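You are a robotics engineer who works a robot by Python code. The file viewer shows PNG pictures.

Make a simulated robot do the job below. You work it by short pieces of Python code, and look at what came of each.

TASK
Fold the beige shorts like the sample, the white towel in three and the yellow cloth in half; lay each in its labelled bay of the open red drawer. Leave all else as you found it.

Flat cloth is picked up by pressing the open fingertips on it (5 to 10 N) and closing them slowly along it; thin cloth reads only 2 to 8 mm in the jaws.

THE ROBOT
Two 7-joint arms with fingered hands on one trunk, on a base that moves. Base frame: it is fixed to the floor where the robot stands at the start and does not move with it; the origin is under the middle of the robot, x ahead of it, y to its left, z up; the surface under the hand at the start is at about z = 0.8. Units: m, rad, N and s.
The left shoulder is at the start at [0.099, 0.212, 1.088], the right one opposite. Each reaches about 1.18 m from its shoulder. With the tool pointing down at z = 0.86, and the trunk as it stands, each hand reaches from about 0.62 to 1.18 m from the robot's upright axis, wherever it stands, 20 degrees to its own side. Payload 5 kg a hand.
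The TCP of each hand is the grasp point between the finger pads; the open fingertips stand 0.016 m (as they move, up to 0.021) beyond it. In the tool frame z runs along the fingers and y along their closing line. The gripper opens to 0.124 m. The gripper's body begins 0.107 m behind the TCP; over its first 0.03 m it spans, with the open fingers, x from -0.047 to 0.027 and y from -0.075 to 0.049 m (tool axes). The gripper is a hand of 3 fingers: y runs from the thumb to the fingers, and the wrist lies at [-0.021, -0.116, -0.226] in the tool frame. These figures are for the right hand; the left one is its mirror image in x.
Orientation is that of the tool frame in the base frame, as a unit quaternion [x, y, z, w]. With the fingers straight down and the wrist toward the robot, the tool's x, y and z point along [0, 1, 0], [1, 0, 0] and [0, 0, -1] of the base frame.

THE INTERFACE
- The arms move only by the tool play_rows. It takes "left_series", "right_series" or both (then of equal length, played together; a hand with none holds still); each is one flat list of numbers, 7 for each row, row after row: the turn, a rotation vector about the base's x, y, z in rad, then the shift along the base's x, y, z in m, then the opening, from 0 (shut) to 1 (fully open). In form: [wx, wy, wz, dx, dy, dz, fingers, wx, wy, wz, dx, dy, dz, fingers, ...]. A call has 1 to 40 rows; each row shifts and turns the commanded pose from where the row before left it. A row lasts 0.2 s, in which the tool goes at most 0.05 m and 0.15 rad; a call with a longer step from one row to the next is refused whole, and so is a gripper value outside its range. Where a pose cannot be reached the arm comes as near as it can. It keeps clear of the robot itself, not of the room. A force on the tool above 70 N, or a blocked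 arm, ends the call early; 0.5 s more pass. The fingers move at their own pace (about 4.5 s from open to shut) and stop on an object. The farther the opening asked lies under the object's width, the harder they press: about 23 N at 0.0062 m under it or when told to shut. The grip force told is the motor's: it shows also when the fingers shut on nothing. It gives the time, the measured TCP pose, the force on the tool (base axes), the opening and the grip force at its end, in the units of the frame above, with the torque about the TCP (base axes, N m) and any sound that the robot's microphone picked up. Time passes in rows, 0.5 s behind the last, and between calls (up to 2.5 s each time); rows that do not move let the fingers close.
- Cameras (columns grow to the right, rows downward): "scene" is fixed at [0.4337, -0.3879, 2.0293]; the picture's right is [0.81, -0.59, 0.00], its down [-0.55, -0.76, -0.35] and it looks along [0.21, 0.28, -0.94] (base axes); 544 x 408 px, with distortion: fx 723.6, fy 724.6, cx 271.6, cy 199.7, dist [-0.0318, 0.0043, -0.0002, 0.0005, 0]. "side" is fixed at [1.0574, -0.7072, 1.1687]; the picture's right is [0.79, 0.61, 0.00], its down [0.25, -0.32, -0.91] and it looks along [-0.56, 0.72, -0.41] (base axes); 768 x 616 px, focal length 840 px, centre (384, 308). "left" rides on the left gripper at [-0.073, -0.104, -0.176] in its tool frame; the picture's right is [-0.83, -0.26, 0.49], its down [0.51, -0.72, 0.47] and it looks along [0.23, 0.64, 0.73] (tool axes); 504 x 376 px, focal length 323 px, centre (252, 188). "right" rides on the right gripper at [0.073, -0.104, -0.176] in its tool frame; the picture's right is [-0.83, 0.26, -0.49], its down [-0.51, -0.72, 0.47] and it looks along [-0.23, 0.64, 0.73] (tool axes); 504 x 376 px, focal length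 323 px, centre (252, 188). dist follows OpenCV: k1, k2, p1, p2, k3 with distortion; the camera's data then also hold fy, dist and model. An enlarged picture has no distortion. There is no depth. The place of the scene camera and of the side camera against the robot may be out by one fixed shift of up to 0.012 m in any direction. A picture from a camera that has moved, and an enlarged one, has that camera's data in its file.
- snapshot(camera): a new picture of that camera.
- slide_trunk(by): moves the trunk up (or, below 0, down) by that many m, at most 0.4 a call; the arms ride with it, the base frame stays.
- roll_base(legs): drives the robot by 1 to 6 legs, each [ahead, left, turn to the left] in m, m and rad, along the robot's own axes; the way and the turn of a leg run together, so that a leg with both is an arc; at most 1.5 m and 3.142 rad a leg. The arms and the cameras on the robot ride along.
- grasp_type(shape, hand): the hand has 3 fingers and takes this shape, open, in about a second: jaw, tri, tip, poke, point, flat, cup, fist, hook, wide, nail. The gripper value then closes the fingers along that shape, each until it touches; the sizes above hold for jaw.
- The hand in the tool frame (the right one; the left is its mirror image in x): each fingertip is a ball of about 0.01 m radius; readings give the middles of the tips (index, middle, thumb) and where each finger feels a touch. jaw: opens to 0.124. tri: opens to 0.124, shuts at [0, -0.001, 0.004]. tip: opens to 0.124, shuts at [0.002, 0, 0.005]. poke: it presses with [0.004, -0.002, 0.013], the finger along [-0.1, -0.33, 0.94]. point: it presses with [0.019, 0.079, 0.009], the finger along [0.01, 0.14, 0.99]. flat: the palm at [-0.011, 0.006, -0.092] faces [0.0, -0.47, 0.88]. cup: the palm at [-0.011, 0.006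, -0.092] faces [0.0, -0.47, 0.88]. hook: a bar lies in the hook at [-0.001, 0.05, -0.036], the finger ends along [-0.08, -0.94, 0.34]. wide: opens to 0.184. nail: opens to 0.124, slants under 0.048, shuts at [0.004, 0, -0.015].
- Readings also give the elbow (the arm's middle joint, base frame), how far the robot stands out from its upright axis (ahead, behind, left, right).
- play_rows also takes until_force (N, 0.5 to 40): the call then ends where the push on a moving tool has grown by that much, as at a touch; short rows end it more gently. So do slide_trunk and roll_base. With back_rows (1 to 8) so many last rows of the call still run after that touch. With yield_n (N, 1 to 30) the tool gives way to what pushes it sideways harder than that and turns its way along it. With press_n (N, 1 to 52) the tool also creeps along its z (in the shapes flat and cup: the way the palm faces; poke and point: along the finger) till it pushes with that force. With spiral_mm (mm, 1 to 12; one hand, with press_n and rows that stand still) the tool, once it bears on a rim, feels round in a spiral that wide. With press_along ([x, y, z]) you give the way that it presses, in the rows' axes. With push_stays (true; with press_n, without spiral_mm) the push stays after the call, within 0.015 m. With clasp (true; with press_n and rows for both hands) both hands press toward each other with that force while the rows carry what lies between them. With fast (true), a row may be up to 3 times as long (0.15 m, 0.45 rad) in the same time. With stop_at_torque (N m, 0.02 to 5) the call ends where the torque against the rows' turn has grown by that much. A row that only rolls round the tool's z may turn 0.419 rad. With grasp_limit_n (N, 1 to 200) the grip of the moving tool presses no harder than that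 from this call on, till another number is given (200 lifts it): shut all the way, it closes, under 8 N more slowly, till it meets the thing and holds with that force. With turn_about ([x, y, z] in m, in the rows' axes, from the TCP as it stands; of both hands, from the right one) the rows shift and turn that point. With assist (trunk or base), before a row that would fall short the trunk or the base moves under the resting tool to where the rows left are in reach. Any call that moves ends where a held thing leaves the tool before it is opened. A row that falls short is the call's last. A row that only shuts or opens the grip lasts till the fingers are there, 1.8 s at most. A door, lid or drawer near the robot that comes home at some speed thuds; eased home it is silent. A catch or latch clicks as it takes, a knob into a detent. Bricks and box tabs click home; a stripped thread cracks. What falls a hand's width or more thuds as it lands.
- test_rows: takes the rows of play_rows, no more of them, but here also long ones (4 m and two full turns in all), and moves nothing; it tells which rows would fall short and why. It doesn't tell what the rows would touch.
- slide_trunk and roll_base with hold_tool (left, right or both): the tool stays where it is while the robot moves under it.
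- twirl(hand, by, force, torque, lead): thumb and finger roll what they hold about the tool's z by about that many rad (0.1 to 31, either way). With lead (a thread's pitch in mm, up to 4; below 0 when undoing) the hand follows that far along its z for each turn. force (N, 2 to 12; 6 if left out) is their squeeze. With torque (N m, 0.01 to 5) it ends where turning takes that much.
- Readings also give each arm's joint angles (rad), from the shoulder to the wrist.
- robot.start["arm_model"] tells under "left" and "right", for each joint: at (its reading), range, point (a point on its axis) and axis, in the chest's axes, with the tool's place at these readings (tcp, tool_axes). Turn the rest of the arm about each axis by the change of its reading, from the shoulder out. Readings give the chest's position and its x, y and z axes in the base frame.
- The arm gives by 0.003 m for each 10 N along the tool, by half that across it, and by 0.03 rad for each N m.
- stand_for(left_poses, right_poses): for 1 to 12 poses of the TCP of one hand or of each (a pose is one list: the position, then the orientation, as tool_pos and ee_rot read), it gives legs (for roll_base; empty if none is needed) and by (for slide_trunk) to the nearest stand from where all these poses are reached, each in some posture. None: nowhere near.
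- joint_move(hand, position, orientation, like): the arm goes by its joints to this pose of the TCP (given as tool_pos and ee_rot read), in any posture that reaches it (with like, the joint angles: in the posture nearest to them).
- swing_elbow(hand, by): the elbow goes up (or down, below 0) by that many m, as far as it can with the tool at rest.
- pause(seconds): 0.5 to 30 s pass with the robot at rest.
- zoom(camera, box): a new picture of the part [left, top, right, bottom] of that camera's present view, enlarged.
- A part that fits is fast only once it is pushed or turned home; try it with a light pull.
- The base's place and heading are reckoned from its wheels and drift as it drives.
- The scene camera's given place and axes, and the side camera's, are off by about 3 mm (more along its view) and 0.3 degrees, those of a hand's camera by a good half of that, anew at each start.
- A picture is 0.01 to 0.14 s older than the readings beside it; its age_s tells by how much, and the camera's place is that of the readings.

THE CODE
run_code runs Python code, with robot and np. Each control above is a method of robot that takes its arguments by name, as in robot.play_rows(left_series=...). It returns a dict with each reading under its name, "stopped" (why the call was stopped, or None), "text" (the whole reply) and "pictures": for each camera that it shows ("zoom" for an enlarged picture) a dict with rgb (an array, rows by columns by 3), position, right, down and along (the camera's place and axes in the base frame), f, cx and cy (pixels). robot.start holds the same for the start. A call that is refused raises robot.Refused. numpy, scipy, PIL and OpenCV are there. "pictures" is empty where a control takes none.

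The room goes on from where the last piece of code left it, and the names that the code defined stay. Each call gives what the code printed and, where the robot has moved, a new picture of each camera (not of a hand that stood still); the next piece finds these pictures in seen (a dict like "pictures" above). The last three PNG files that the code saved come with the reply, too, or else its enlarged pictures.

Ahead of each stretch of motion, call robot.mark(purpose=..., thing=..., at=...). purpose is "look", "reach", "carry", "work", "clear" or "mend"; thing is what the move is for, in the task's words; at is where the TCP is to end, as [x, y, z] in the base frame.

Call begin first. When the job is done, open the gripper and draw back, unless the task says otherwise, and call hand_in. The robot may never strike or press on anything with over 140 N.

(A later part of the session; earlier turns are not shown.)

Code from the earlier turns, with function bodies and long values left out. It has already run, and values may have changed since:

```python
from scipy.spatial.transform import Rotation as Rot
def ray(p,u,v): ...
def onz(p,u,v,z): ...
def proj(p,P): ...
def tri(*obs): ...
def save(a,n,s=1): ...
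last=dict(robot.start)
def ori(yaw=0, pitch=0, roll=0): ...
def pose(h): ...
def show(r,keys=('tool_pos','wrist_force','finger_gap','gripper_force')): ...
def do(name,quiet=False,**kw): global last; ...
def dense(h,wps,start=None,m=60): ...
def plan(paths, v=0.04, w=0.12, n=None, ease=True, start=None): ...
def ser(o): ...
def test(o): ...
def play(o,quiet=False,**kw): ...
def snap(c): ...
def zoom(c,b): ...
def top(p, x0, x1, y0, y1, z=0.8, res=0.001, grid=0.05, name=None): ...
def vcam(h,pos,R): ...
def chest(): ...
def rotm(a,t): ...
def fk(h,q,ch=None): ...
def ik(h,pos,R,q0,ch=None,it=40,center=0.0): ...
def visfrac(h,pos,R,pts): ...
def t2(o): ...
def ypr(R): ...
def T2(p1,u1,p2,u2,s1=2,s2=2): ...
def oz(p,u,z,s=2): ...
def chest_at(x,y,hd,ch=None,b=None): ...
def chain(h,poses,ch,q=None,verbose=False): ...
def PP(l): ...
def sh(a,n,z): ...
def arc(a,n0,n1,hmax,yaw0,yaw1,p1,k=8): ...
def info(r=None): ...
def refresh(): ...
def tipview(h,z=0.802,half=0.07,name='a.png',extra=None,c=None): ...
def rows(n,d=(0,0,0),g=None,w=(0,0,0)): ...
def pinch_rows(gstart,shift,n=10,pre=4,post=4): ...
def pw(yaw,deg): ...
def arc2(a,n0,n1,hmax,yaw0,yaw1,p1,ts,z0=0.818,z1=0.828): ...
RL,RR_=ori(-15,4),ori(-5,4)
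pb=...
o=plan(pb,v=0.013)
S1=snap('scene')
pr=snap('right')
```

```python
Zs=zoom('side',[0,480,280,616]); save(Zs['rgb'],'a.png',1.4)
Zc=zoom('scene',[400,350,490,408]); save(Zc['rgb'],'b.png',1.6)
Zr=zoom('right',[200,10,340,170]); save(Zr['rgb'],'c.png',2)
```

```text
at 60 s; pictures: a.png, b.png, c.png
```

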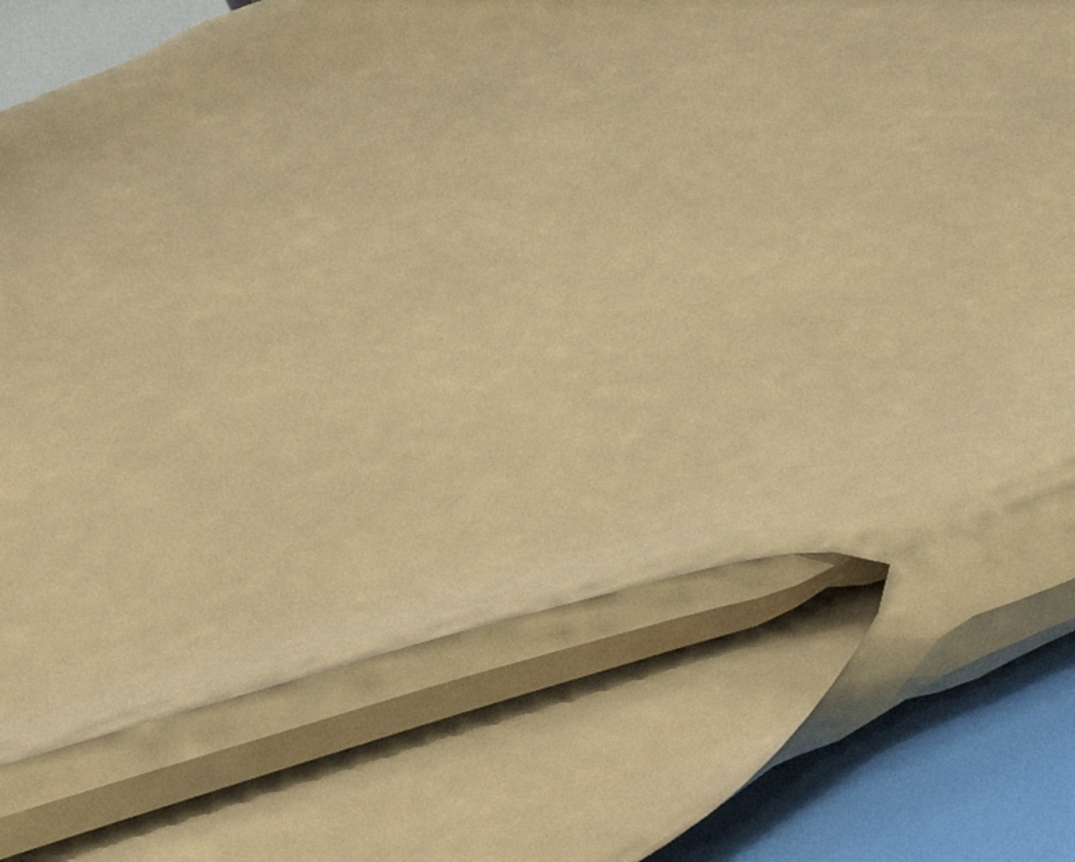

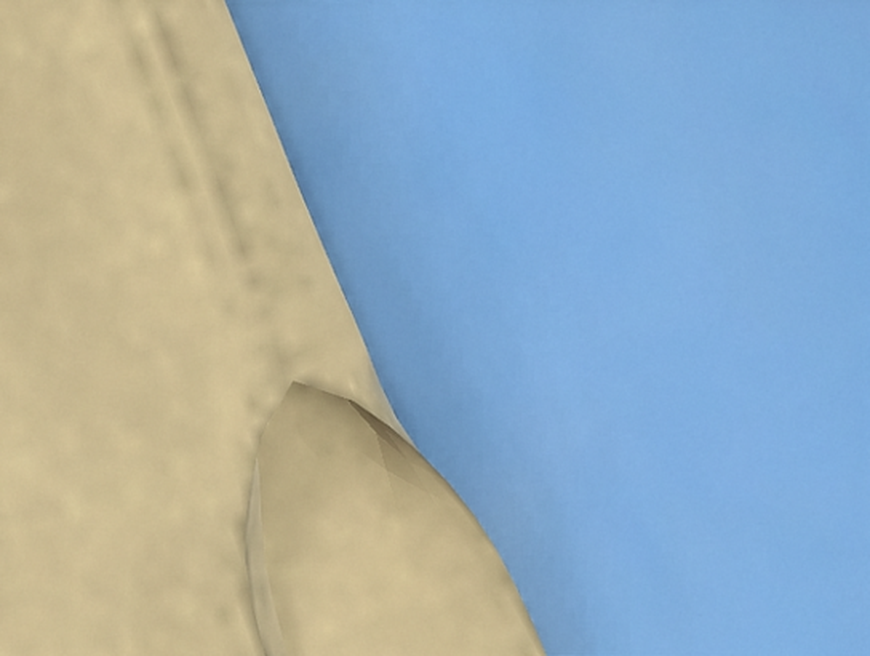

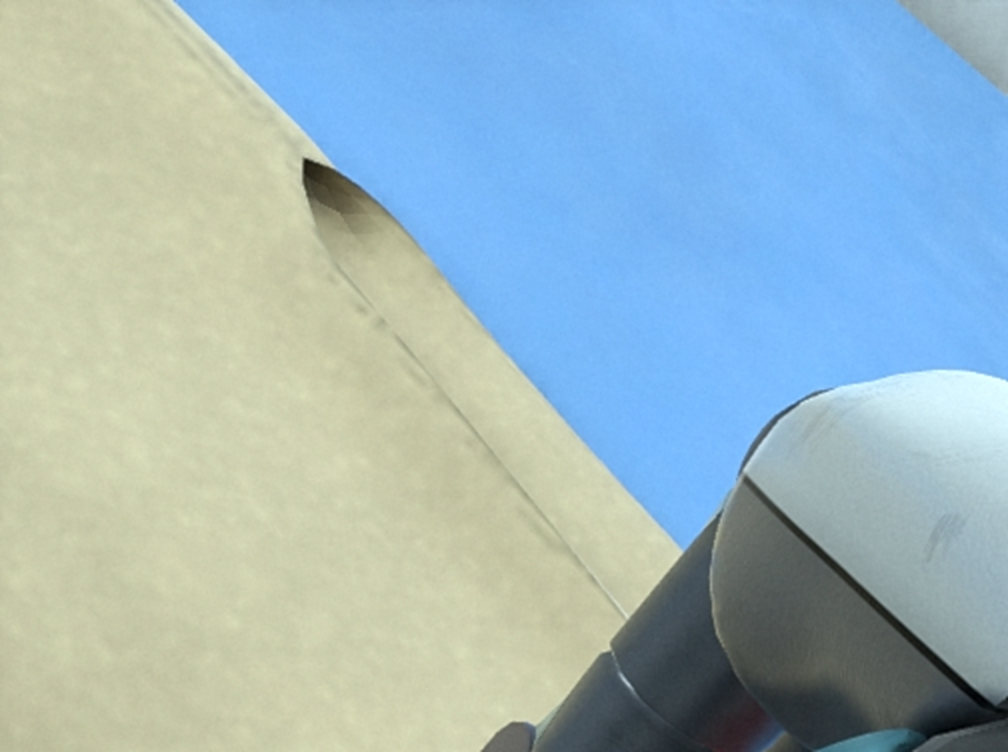

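```python
n2=np.array([0.961,-0.275,0])
SL=np.array([0.733,-0.262,0.826]); SR=np.array([0.660,-0.470,0.826]); RL=ori(-26,0); RR_=ori(-4,0)
pa={'left':[(SL+[-0.015,0.01,0.035],RL,0),(SL,RL,0)],'right':[(SR+[-0.02,0,0.035],RR_,0),(SR,RR_,0)]}
o=plan(pa,v=0.03); print(t2(o))
robot.mark(purpose='mend',thing='top leg of the beige shorts, draw it back onto the lower leg',at=SR.tolist())
r=play(o); info()
save(zoom('side',[0,380,600,616])['rgb'],'a.png',1.4)
```

```text
every row is in reach
t 62.9 stopped: None
  left tool_pos=[0.7333, -0.2611, 0.8272] wrist_force=[0.5, 0.1, 0.3] finger_gap=0.0 gripper_force=23.0
  right tool_pos=[0.6597, -0.4698, 0.8258] wrist_force=[0.1, 0.2, 0.1] finger_gap=0.0 gripper_force=23.6
left q [1.829, 0.091, -1.223, 1.655, 0.682, -1.515, 0.911] elbow [0.5501, 0.2221, 0.926] ypr [-26.   -0.4   0.5] tips [[0.7335, -0.2732, 0.8238], [0.7435, -0.2486, 0.8225], [0.7289, -0.2571, 0.8257]]
right q [0.108, 1.66, 0.387, 2.096, 1.112, -0.923, 0.822] elbow [0.1549, -0.6869, 1.1199] ypr [-3.9 -0.1  0.2] tips [[0.6662, -0.4613, 0.8206], [0.6637, -0.4861, 0.8207], [0.6534, -0.4712, 0.8238]]
base [-0.0005, 0.0006, -0.003] chest [0.0825, 0.0001, 1.1001]
at 63 s; pictures: scene, right, left, side, a.png
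```

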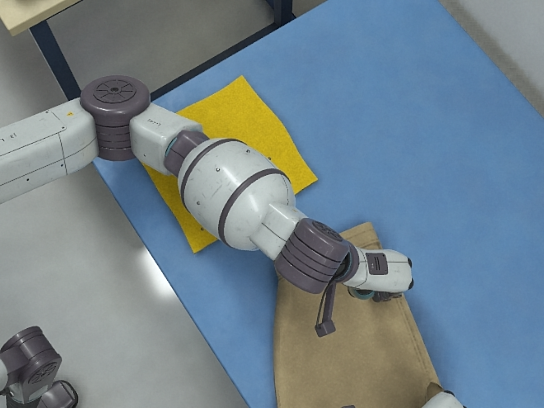

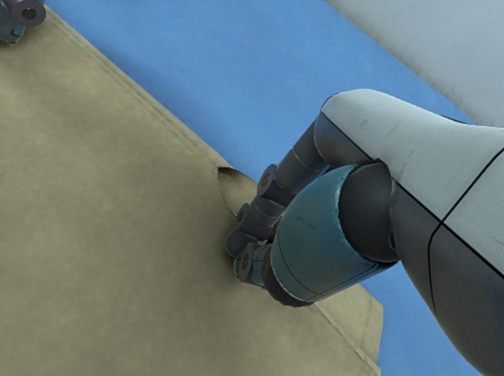

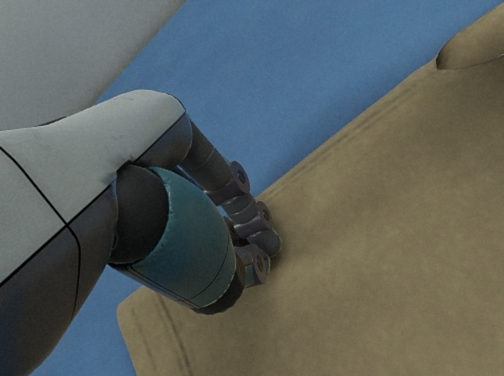

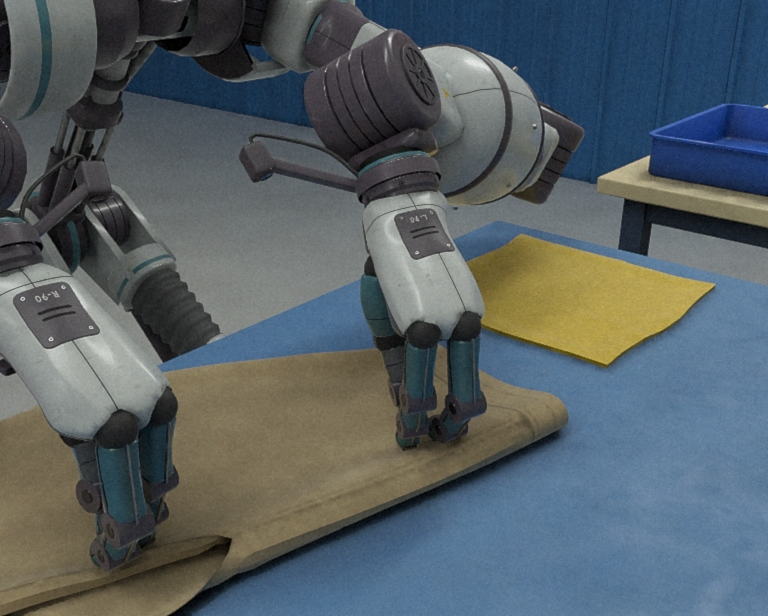

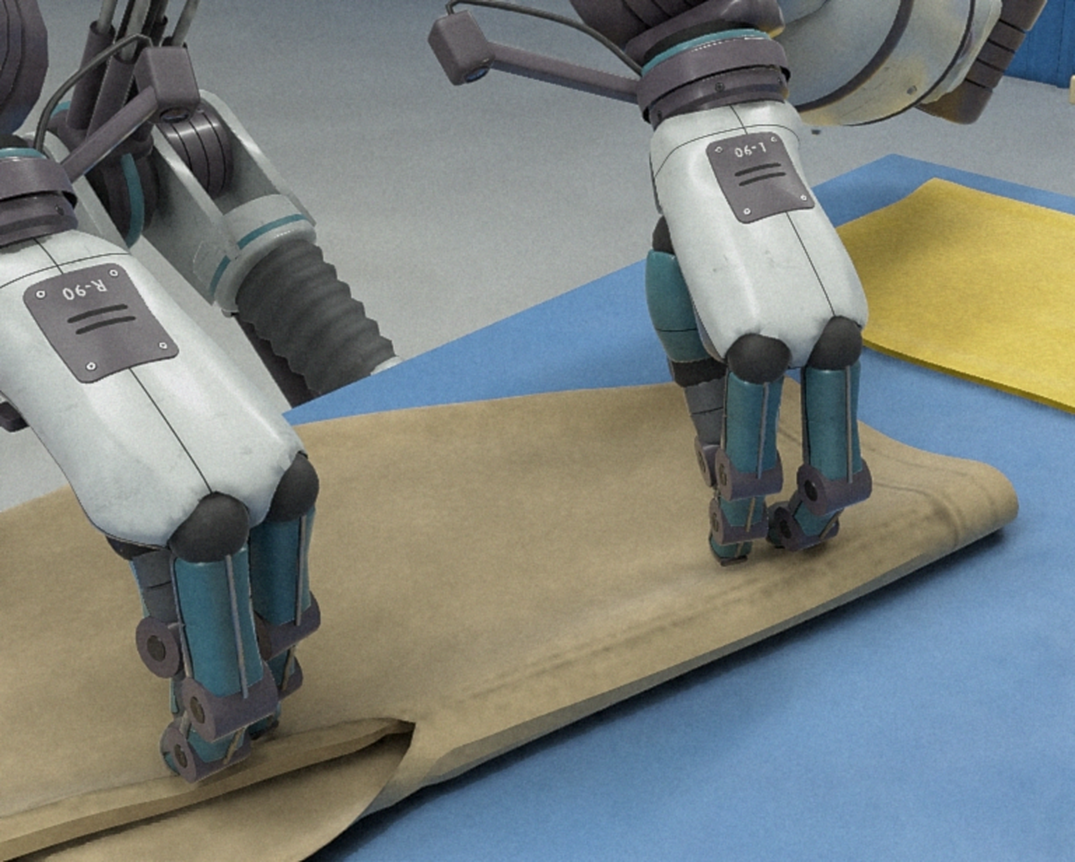

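```python
pb={'left':[(SL+[0,0,-0.0045]+n2*0.002,RL,0),(SL+[0,0,-0.0045]+n2*0.037,RL,0)],'right':[(SR+[0,0,-0.004]+n2*0.002,RR_,0),(SR+[0,0,-0.004]+n2*0.037,RR_,0)]}
robot.mark(purpose='mend',thing='top leg of the beige shorts',at=pb['right'][-1][0].tolist())
r=play(plan(pb,v=0.005,ease=False)); info()
save(zoom('side',[0,380,600,616])['rgb'],'a.png',1.4)
pr=snap('right'); top(pr,0.55,0.9,-0.7,-0.25,z=0.808,res=0.0006,name='b.png')
```

```text
t 65.3 stopped: None
  left tool_pos=[0.7685, -0.2728, 0.8208] wrist_force=[-0.6, 0.0, 0.8] finger_gap=0.0 gripper_force=22.9
  right tool_pos=[0.6963, -0.4804, 0.823] wrist_force=[0.0, 0.2, -0.2] finger_gap=0.0 gripper_force=22.8
left q [1.845, 0.063, -1.223, 1.545, 0.691, -1.445, 0.866] elbow [0.5531, 0.2081, 0.9312] ypr [-25.9   0.1  -0.2] tips [[0.7696, -0.2836, 0.816], [0.7801, -0.2606, 0.817], [0.7666, -0.2694, 0.8195]]
right q [0.028, 1.787, 0.394, 1.998, 1.164, -0.801, 0.841] elbow [0.192, -0.6759, 1.1643] ypr [-3.9 -0.   0.2] tips [[0.7003, -0.4712, 0.8175], [0.6989, -0.496, 0.819], [0.6922, -0.4823, 0.8209]]
base [-0.0004, 0.0006, -0.003] chest [0.0829, 0.0, 1.0988]
at 65 s; pictures: scene, right, left, side, a.png, b.png
```

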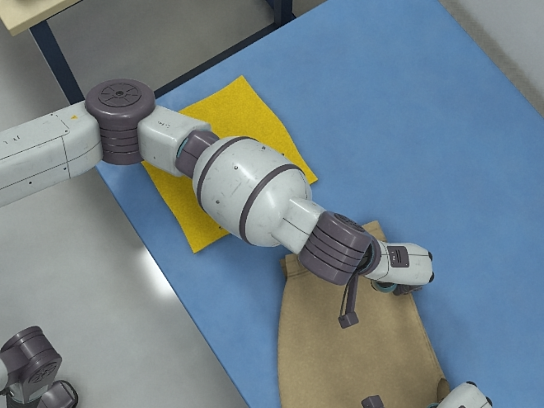

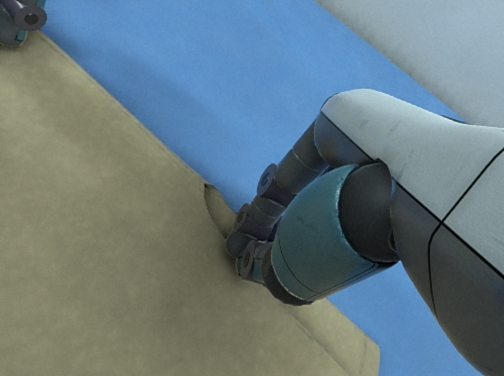

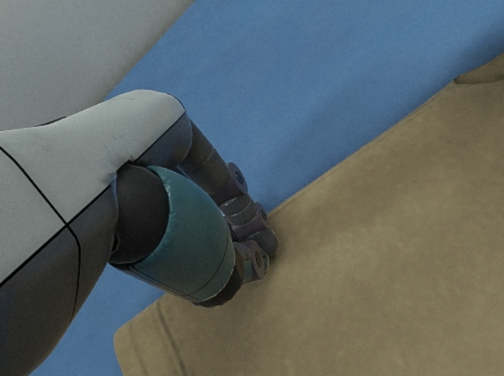

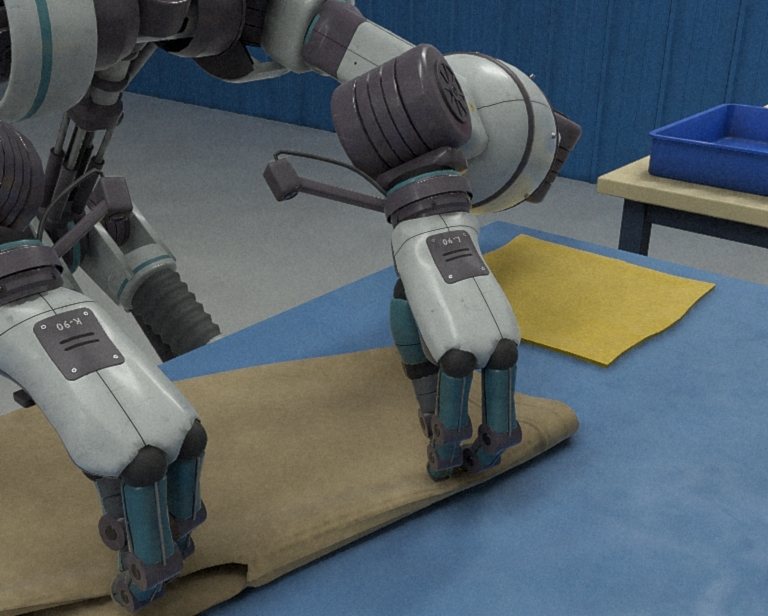

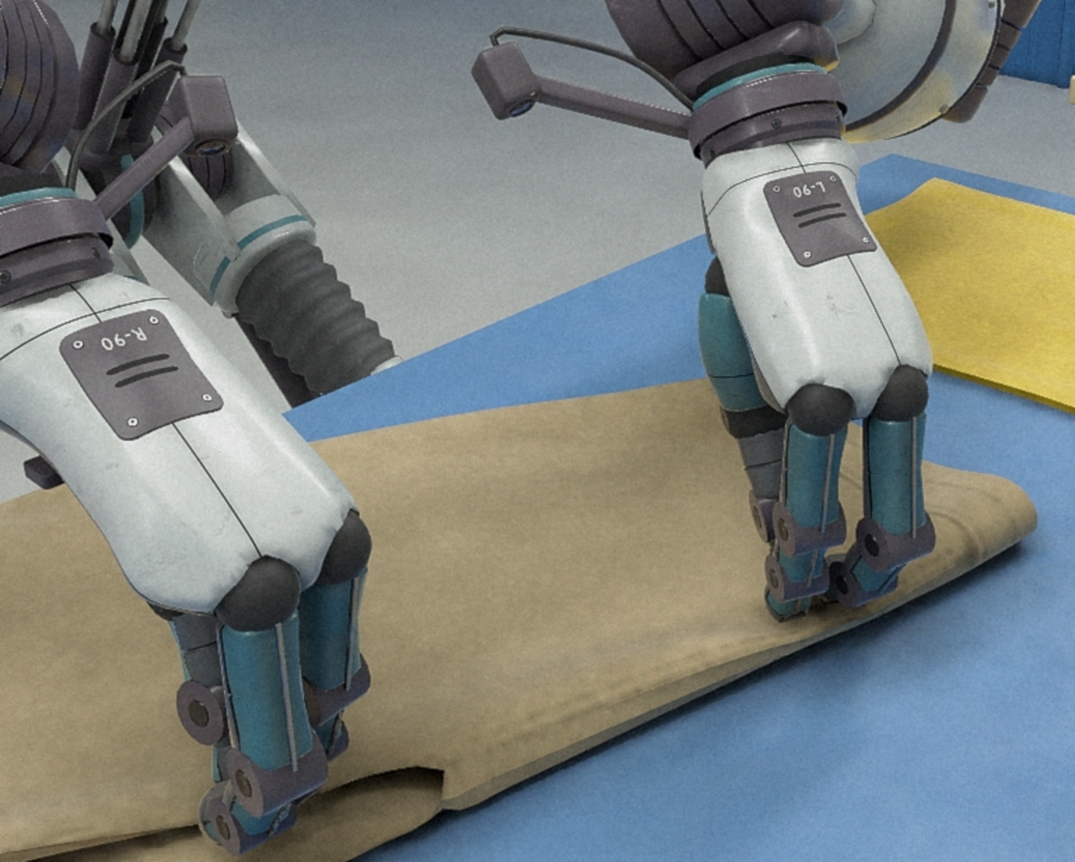

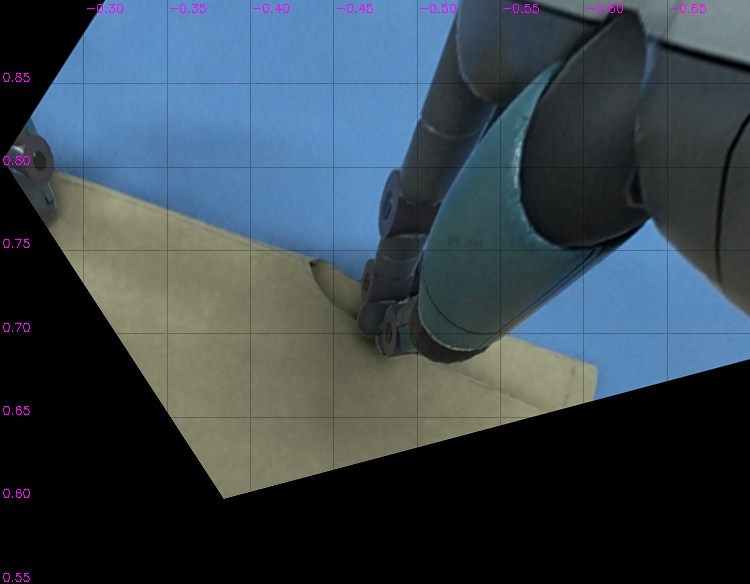

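```python
pL=pose('left')[0]; pR=pose('right')[0]
S2=np.array([0.640,-0.505,0.8205])
pb={'left':[(pL,RL,0),(pL,RL,0),(pL,RL,0),(pL+n2*0.014,RL,0)],'right':[(pR+[-0.004,0,0.014],RR_,0),(S2+[0,0,0.014],RR_,0),(S2,RR_,0),(S2+n2*0.028,RR_,0)]}
o1=plan({h:pb[h][:3] for h in pb},v=0.014)
o2={'left':rows(6,n2*0.014,0.0),'right':rows(6,n2*0.028,0.0)}
robot.mark(purpose='mend',thing='top leg of the beige shorts',at=pb['right'][-1][0].tolist())
r=play({h:np.vstack([o1[h],rows(1,g=0.0),o2[h]]) for h in pb}); info()
save(zoom('side',[0,380,600,616])['rgb'],'a.png',1.4)
pr=snap('right'); top(pr,0.55,0.9,-0.7,-0.25,z=0.808,res=0.0006,name='b.png')
```

```text
t 68.9 stopped: None
  left tool_pos=[0.7809, -0.2764, 0.8211] wrist_force=[-0.2, -0.3, 0.5] finger_gap=0.0 gripper_force=22.9
  right tool_pos=[0.6664, -0.5132, 0.82] wrist_force=[-0.2, 0.0, -0.1] finger_gap=0.0 gripper_force=22.9
left q [1.848, 0.049, -1.218, 1.504, 0.693, -1.426, 0.845] elbow [0.5533, 0.202, 0.9339] ypr [-26.    0.1  -0.2] tips [[0.782, -0.2872, 0.8163], [0.7925, -0.2642, 0.8173], [0.779, -0.273, 0.8198]]
right q [0.134, 1.604, 0.382, 2.018, 1.154, -0.925, 0.682] elbow [0.142, -0.6891, 1.097] ypr [-3.9 -0.2 -0.2] tips [[0.6708, -0.5046, 0.8149], [0.671, -0.5297, 0.8162], [0.6646, -0.5156, 0.8192]]
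base [-0.0004, 0.0006, -0.003] chest [0.0826, 0.0001, 1.0992]
at 69 s; pictures: scene, right, left, side, a.png, b.png
```

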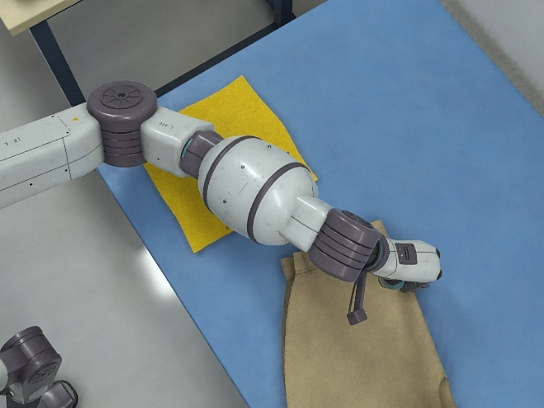

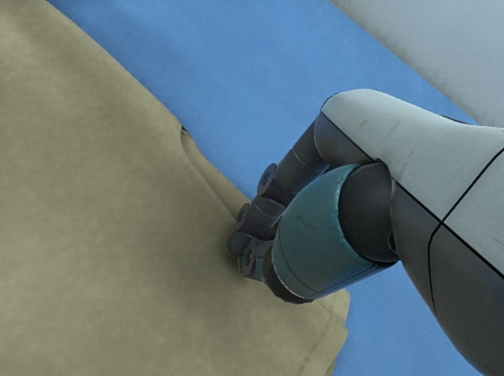

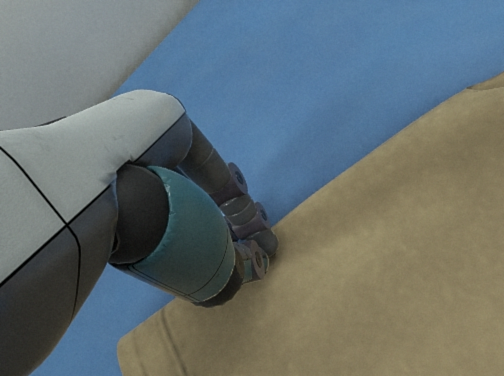

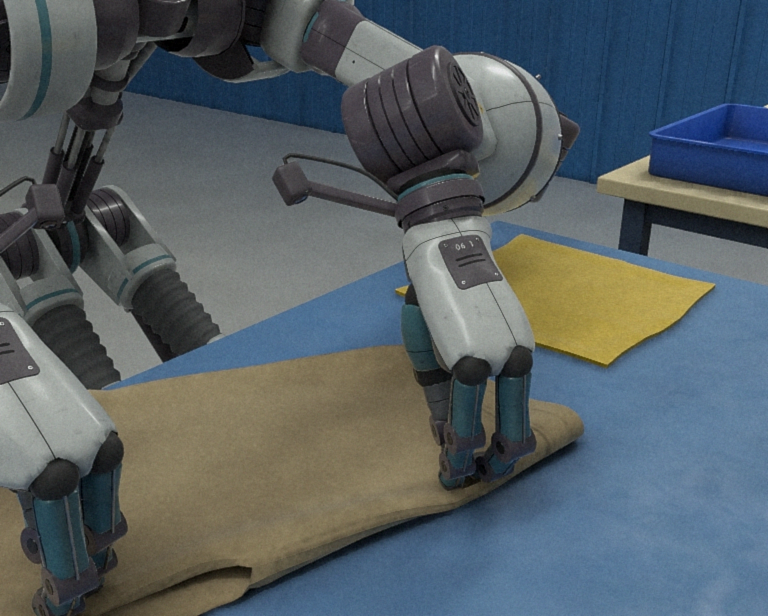

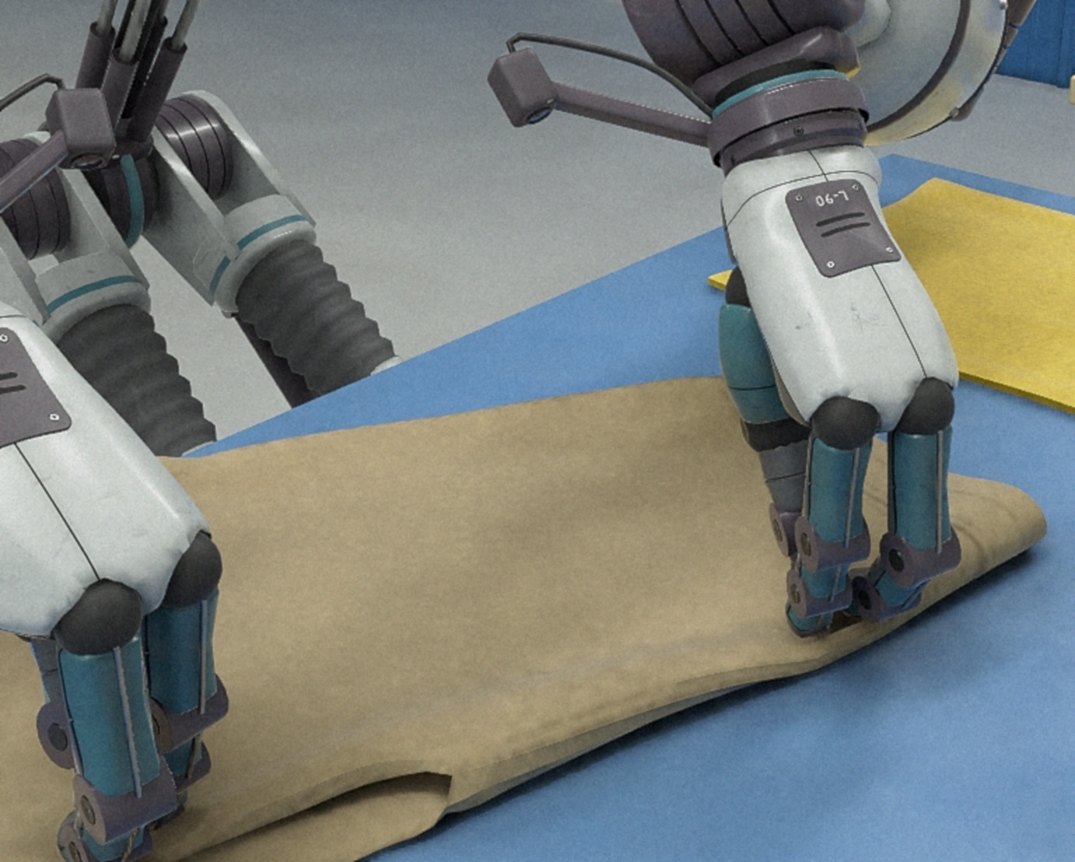

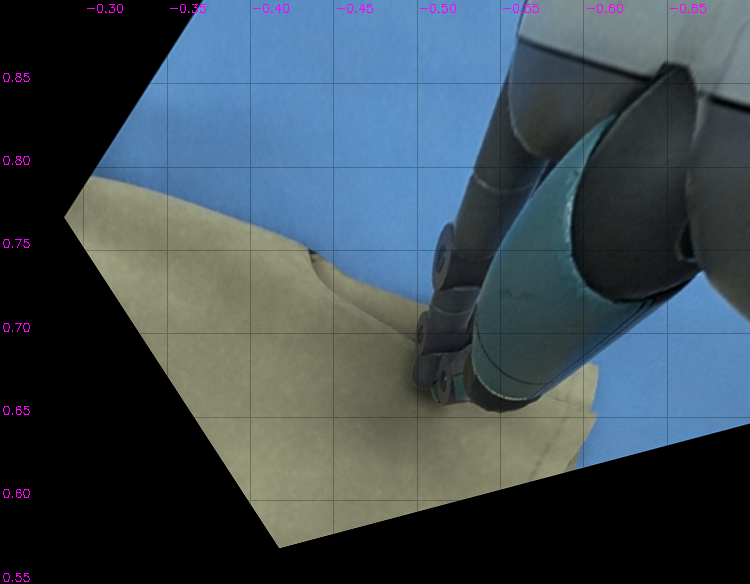

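```python
robot.mark(purpose='mend',thing='top leg of the beige shorts',at=[0.684,-0.518,0.8185])
r=play({'right':np.vstack([rows(1,(0,0,-0.0016),0.0),rows(4,n2*0.018,0.0)])}); info()
pr=snap('right'); top(pr,0.55,0.9,-0.7,-0.25,z=0.808,res=0.0006,name='b.png')
```

```text
t 70.4 stopped: None
  left tool_pos=[0.7817, -0.2767, 0.8211] wrist_force=[0.5, -0.2, 0.5] finger_gap=0.0 gripper_force=22.9
  right tool_pos=[0.6835, -0.5171, 0.8185] wrist_force=[-0.7, 0.5, 0.7] finger_gap=0.0 gripper_force=23.1
left q [1.85, 0.049, -1.218, 1.501, 0.691, -1.426, 0.843] elbow [0.5529, 0.2008, 0.9341] ypr [-26.    0.2  -0.1] tips [[0.7828, -0.2875, 0.8163], [0.7933, -0.2645, 0.8173], [0.7798, -0.2733, 0.8198]]
right q [0.096, 1.682, 0.37, 1.972, 1.187, -0.85, 0.705] elbow [0.1608, -0.6858, 1.1271] ypr [-3.9 -0.3 -0.2] tips [[0.6882, -0.5086, 0.8146], [0.6881, -0.5336, 0.8147], [0.6817, -0.5195, 0.8177]]
base [-0.0005, 0.0006, -0.003] chest [0.0828, 0.0002, 1.0992]
at 70 s; pictures: scene, right, side, b.png
```

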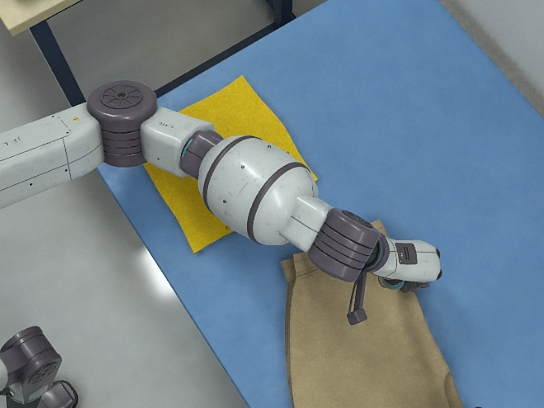

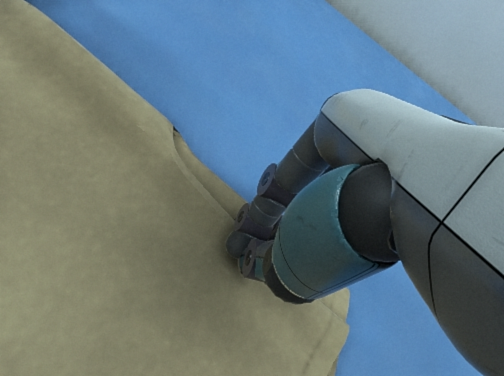

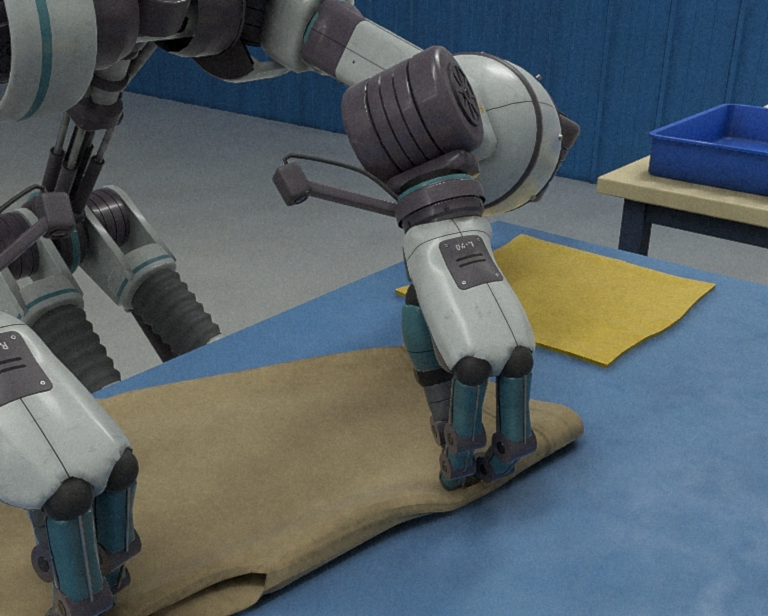

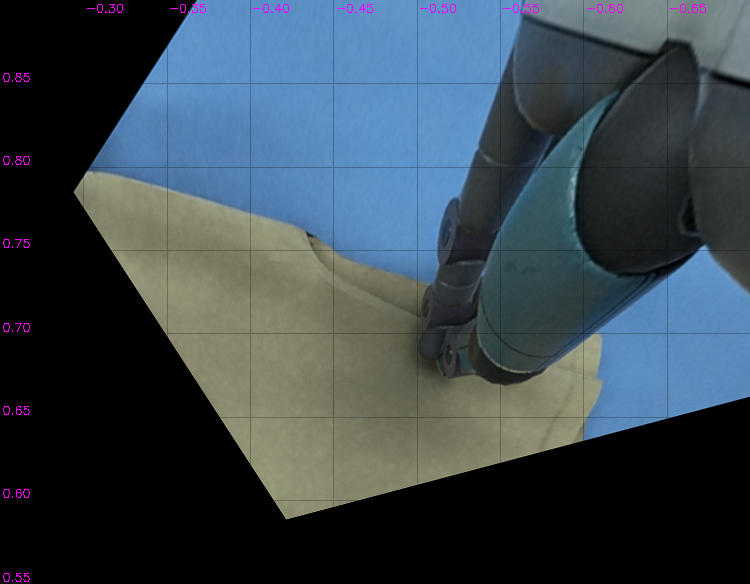

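```python
S1=snap('scene'); top(S1,0.4,1.0,-0.65,0.0,res=0.0008,name='b.png')
a2=np.array([-0.27,-0.963,0]); n2=np.array([0.963,-0.27,0])
W0=np.array([0.828,-0.163,0])   # waist edge at the centre fold
def s2(a,n,z): return W0+a*a2+n*n2+[0,0,z]
YL,YR=-105.7,74.3
def path2(n,yaw,pend):
    w=[(s2(0.03,n,0.90),ori(yaw)),(s2(0.03,n,0.82),ori(yaw))]
    for t in np.linspace(0,1,7)[1:]:
        th=np.pi*t; w.append((s2(0.25-0.205*np.cos(th),n,0.822+0.01*t+0.165*np.sin(th)),ori(yaw,pend*t)))
    return w
F2={'left':path2(-0.16,YL,-10),'right':path2(-0.032,YR,20)}
print(t2(plan(F2,v=0.1,w=0.3)))
out=[]
for x in (-0.1,-0.05,0.0):
  for y in (0,-0.15,-0.3):
    for hd in (-30,-15,0):
        ch=chest_at(x,y,hd); out.append(((x,y,hd),[round(float(chain(h,F2[h],ch)),2) for h in ('left','right')]))
out.sort(key=lambda r:-min(r[1])); print(out[:10])
for h in F2: chain(h,F2[h],chest_at(*out[0][0]),verbose=True)
```

```text
left hand would fall short: row 12, 13 (row 12: joint 2 at its end (1 is at the shoulder); short by 0.058 m and 0.017 rad; no clear posture reaches the last pose from here; it does with the base -0.071 m ahead and -0.071 to the left; with assist the robot looks for a place from which the rows are in reach)
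[((0.0, -0.15, -15), [0.5, 0.52]), ((-0.05, -0.15, -15), [0.49, 0.5]), ((-0.1, -0.15, -15), [0.46, 0.44]), ((0.0, -0.3, 0), [0.41, 0.59]), ((-0.05, -0.3, 0), [0.37, 0.6]), ((0.0, -0.3, -15), [0.44, 0.37]), ((-0.1, -0.3, 0), [0.34, 0.59]), ((0.0, 0, -30), [0.51, 0.33]), ((-0.05, -0.3, -15), [0.42, 0.31]), ((-0.05, 0, -30), [0.51, 0.29])]
   left [ 0.67 -0.15  0.9 ] [ 1.68  0.92 -0.81  1.96  1.8  -1.47 -0.64] 0.0 0.53 elbow [0.51 0.31 0.95] wrist [ 0.72 -0.04  1.13]
   left [ 0.67 -0.15  0.82] [ 1.57  0.94 -0.86  1.96  1.73 -1.37 -0.72] 0.0 0.55 elbow [0.5  0.32 0.93] wrist [ 0.72 -0.04  1.05]
   left [ 0.65 -0.19  0.91] [ 1.75  0.86 -0.88  1.97  1.76 -1.46 -0.55] 0.0 0.54 elbow [0.54 0.28 0.96] wrist [ 0.7  -0.09  1.13]
   left [ 0.63 -0.26  0.97] [ 1.91  0.71 -0.95  1.94  1.75 -1.51 -0.38] 0.0 0.5 elbow [0.58 0.21 1.  ] wrist [ 0.68 -0.17  1.2 ]
   left [ 0.61 -0.36  0.99] [ 2.03  0.52 -1.05  1.87  1.7  -1.49 -0.24] 0.0 0.52 elbow [0.62 0.12 1.03] wrist [ 0.65 -0.27  1.23]
   left [ 0.58 -0.46  0.97] [ 2.08  0.33 -1.16  1.78  1.62 -1.43 -0.16] 0.0 0.57 elbow [0.63 0.03 1.04] wrist [ 0.62 -0.38  1.21]
   left [ 0.56 -0.53  0.91] [ 2.06  0.2  -1.26  1.68  1.53 -1.36 -0.14] 0.0 0.6 elbow [ 0.62 -0.03  1.03] wrist [ 0.6  -0.46  1.15]
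   left [ 0.55 -0.56  0.83] [ 1.99  0.15 -1.36  1.63  1.44 -1.3  -0.15] 0.0 0.55 elbow [ 0.61 -0.06  1.  ] wrist [ 0.59 -0.49  1.07]
   right [ 0.79 -0.18  0.9 ] [ 1.86  0.2  -0.97  1.43  1.44 -1.44 -0.47] 0.0 0.56 elbow [ 0.47 -0.56  0.95] wrist [ 0.78 -0.3   1.13]
   right [ 0.79 -0.18  0.82] [ 1.78  0.22 -1.03  1.43  1.4  -1.35 -0.52] 0.0 0.62 elbow [ 0.45 -0.56  0.91] wrist [ 0.78 -0.3   1.05]
   right [ 0.78 -0.22  0.91] [ 1.85  0.3  -0.96  1.5   1.51 -1.4  -0.5 ] 0.0 0.61 elbow [ 0.44 -0.6   0.95] wrist [ 0.76 -0.35  1.12]
   right [ 0.76 -0.3   0.97] [ 1.88  0.42 -0.89  1.56  1.64 -1.44 -0.53] 0.0 0.57 elbow [ 0.42 -0.66  0.97] wrist [ 0.74 -0.44  1.18]
   right [ 0.73 -0.4   0.99] [ 1.86  0.59 -0.81  1.59  1.78 -1.47 -0.63] 0.0 0.54 elbow [ 0.36 -0.72  0.97] wrist [ 0.71 -0.55  1.19]
   right [ 0.7  -0.49  0.97] [ 1.78  0.74 -0.74  1.58  1.9  -1.48 -0.78] 0.0 0.52 elbow [ 0.3  -0.76  0.96] wrist [ 0.68 -0.66  1.16]
   right [ 0.68 -0.57  0.91] [ 1.65  0.84 -0.69  1.54  1.98 -1.47 -0.97] 0.0 0.54 elbow [ 0.24 -0.79  0.94] wrist [ 0.65 -0.74  1.1 ]
   right [ 0.67 -0.59  0.83] [ 1.51  0.86 -0.67  1.49  2.01 -1.42 -1.14] 0.0 0.58 elbow [ 0.21 -0.79  0.9 ] wrist [ 0.64 -0.78  1.  ]
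at 70 s; pictures: scene, side, b.png
```

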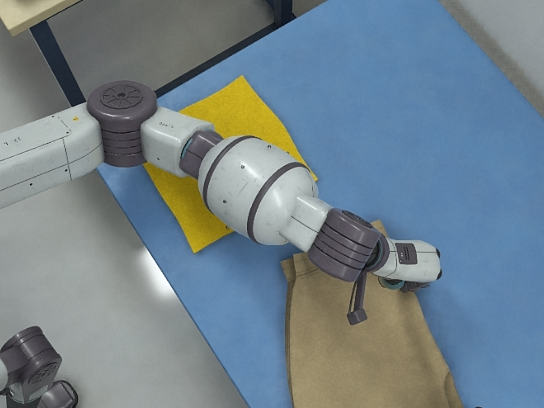

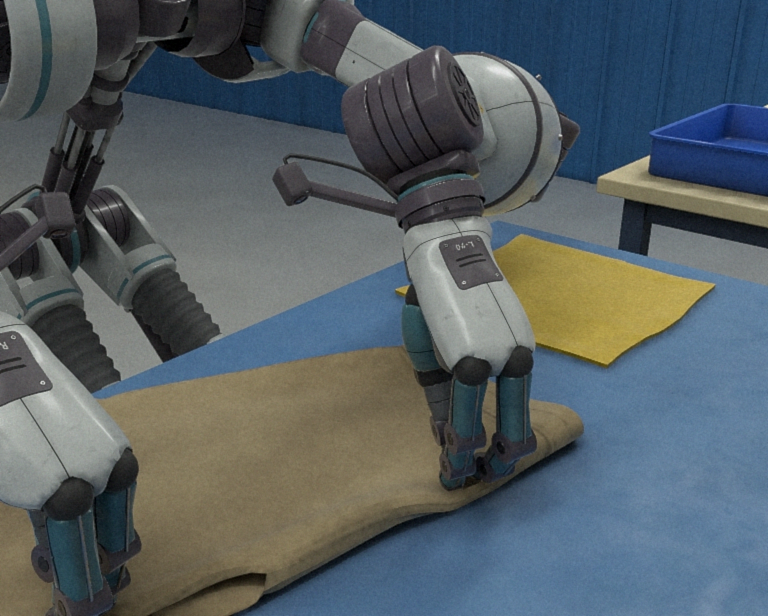

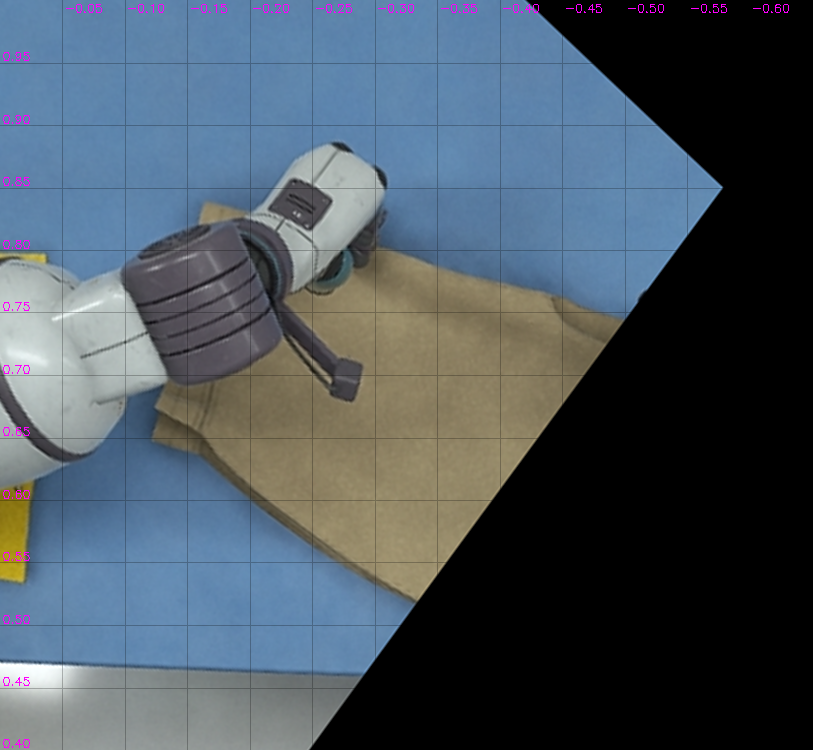

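```python
def leg(x,y,hd,frm=None):
    b=np.array(last['robot x, y, heading']) if frm is None else np.array([frm[0],frm[1],np.radians(frm[2])])
    th=np.radians(hd)-b[2]; d=Rot.from_euler('z',-b[2]).apply([x-b[0],y-b[1],0])[:2]
    if abs(th)>1e-4:
        V=np.array([[np.sin(th),-(1-np.cos(th))],[1-np.cos(th),np.sin(th)]])/th; d=np.linalg.solve(V,d)
    return [float(d[0]),float(d[1]),float(th)]
g1=0.036/0.124
pL=pose('left')[0]; pR=pose('right')[0]
pa={'left':[(pL+[-0.005,0.005,0.035],RL,0),(s2(0.05,-0.13,0.89),ori(-85),g1),(s2(0.022,-0.145,0.875),ori(YL),g1)],
    'right':[(pR+[0.003,0.005,0.035],RR_,0),(s2(0.14,-0.02,0.90),ori(55),g1),(s2(0.024,-0.028,0.875),ori(YR),g1)]}
o=plan(pa,v=0.035); print(len(o['left']),t2(o))
robot.mark(purpose='reach',thing='beige shorts, waistband',at=pa['right'][-1][0].tolist())
r=play(o); info()
```

```text
15 every row is in reach
t 73.8 stopped: None
  left tool_pos=[0.6822, -0.145, 0.8749] wrist_force=[0.5, -0.3, 0.3] finger_gap=0.0346 gripper_force=0.1
  right tool_pos=[0.7951, -0.1787, 0.8738] wrist_force=[0.2, 0.1, -0.1] finger_gap=0.0363 gripper_force=0.0
left q [1.84, 0.307, -1.054, 1.635, 1.611, -1.449, -0.623] elbow [0.5399, 0.3261, 0.9399] ypr [-105.7   -0.     0.3] tips [[0.6653, -0.1693, 0.8698], [0.6905, -0.1764, 0.8697], [0.6903, -0.1164, 0.8719]]
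right q [-0.539, 2.325, 1.004, 1.611, 2.342, -0.808, -0.876] elbow [0.4281, -0.54, 1.2059] ypr [74.3  0.4 -0.2] tips [[0.7941, -0.1507, 0.8692], [0.8176, -0.1556, 0.8697], [0.7878, -0.2066, 0.87]]
base [-0.0005, 0.0006, -0.003] chest [0.0827, -0.0001, 1.0994]
at 74 s; pictures: scene, right, left, side
```

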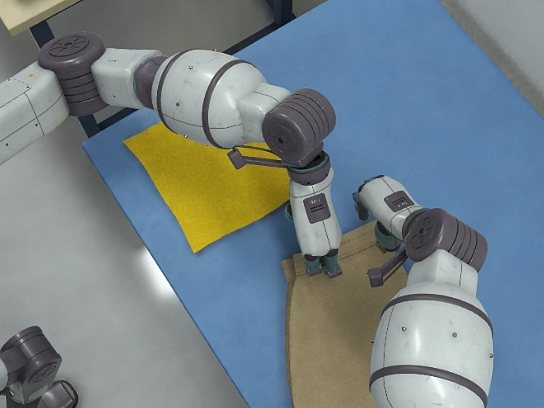

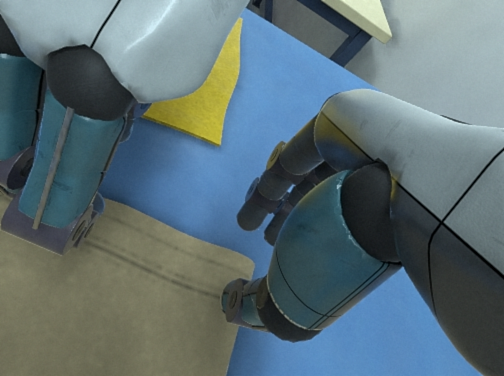

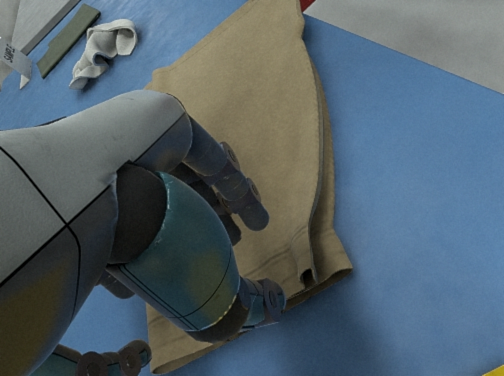

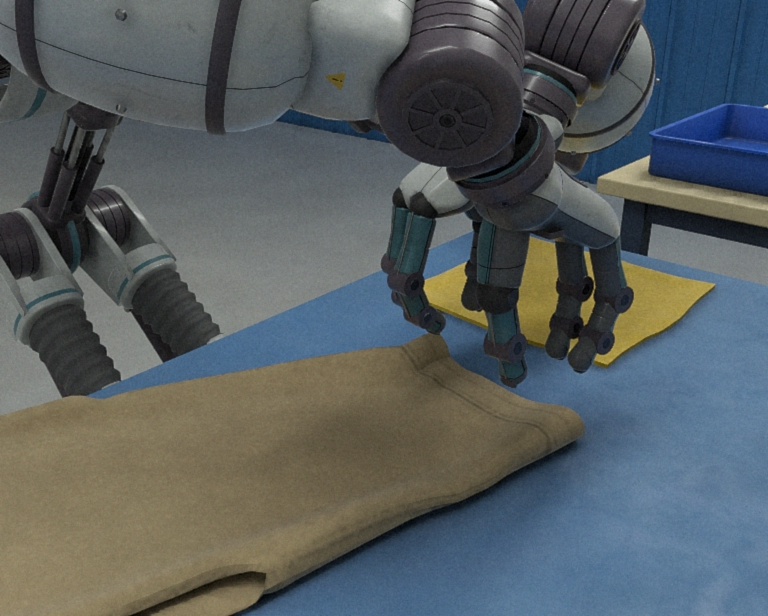

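```python
pl=snap('left'); PL_before=pl; PR_before=snap('right'); SD_before=snap('side'); SC_before=snap('scene')
top(pl,0.35,0.9,-0.7,-0.05,z=0.805,res=0.0008,name='a.png')
save(zoom('left',[130,200,380,376])['rgb'],'b.png',2)
robot.mark(purpose='reach',thing='beige shorts, stand for the second fold',at=pose('right')[0].tolist())
r=do('roll_base',legs=[leg(-0.02,-0.15,-15)],hold_tool='both'); info(); print(r['text'][-600:])
```

```text
t 76.2 stopped: None
  left tool_pos=[0.6823, -0.1465, 0.8739] wrist_force=[0.2, -0.3, 0.2] finger_gap=0.0348 gripper_force=0.1
  right tool_pos=[0.7944, -0.1802, 0.8741] wrist_force=[0.3, 0.0, -0.3] finger_gap=0.0363 gripper_force=0.0
left q [1.773, 0.574, -0.967, 1.772, 1.669, -1.464, -0.642] elbow [0.533, 0.3181, 0.935] ypr [-105.9   -0.1    0.1] tips [[0.6653, -0.1708, 0.8688], [0.6905, -0.1779, 0.8686], [0.6904, -0.1179, 0.871]]
right q [-0.677, 2.559, 1.19, 1.531, 2.239, -0.819, -0.738] elbow [0.4452, -0.5718, 1.1862] ypr [73.8  0.5  0.1] tips [[0.7936, -0.1522, 0.8696], [0.8171, -0.1573, 0.87], [0.7868, -0.2081, 0.8703]]
base [-0.0037, -0.0658, -0.115] chest [0.078, -0.078, 1.1008]
0.0, -0.3]
right_torque: [0.02, 0.04, 0.03]
right_finger_gap: 0.0363
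right_gripper_force: 0.0
right_shape: jaw
right_fingertips: [[0.0086, 0.0266, 0.0047], [-0.0154, 0.0283, 0.0043], [-0.0005, -0.0289, 0.0036]]
right_joint angles: [-0.677, 2.559, 1.19, 1.531, 2.239, -0.819, -0.738]
right_elbow: [0.4452, -0.5718, 1.1862]
trunk travel left (down, up): [-0.278, 0.286]
robot x, y, heading: [-0.0037, -0.0658, -0.115]
stands out: [0.88, 0.3, 0.54, 0.54]
chest position: [0.078, -0.078, 1.1008]
chest axes: [[0.803, -0.0952, -0.5883], [0.1179, 0.993, 0.0002], [0.5842, -0.0695, 0.8086]]
cut short: leg 1
at 76 s; pictures: scene, side, a.png, b.png
```

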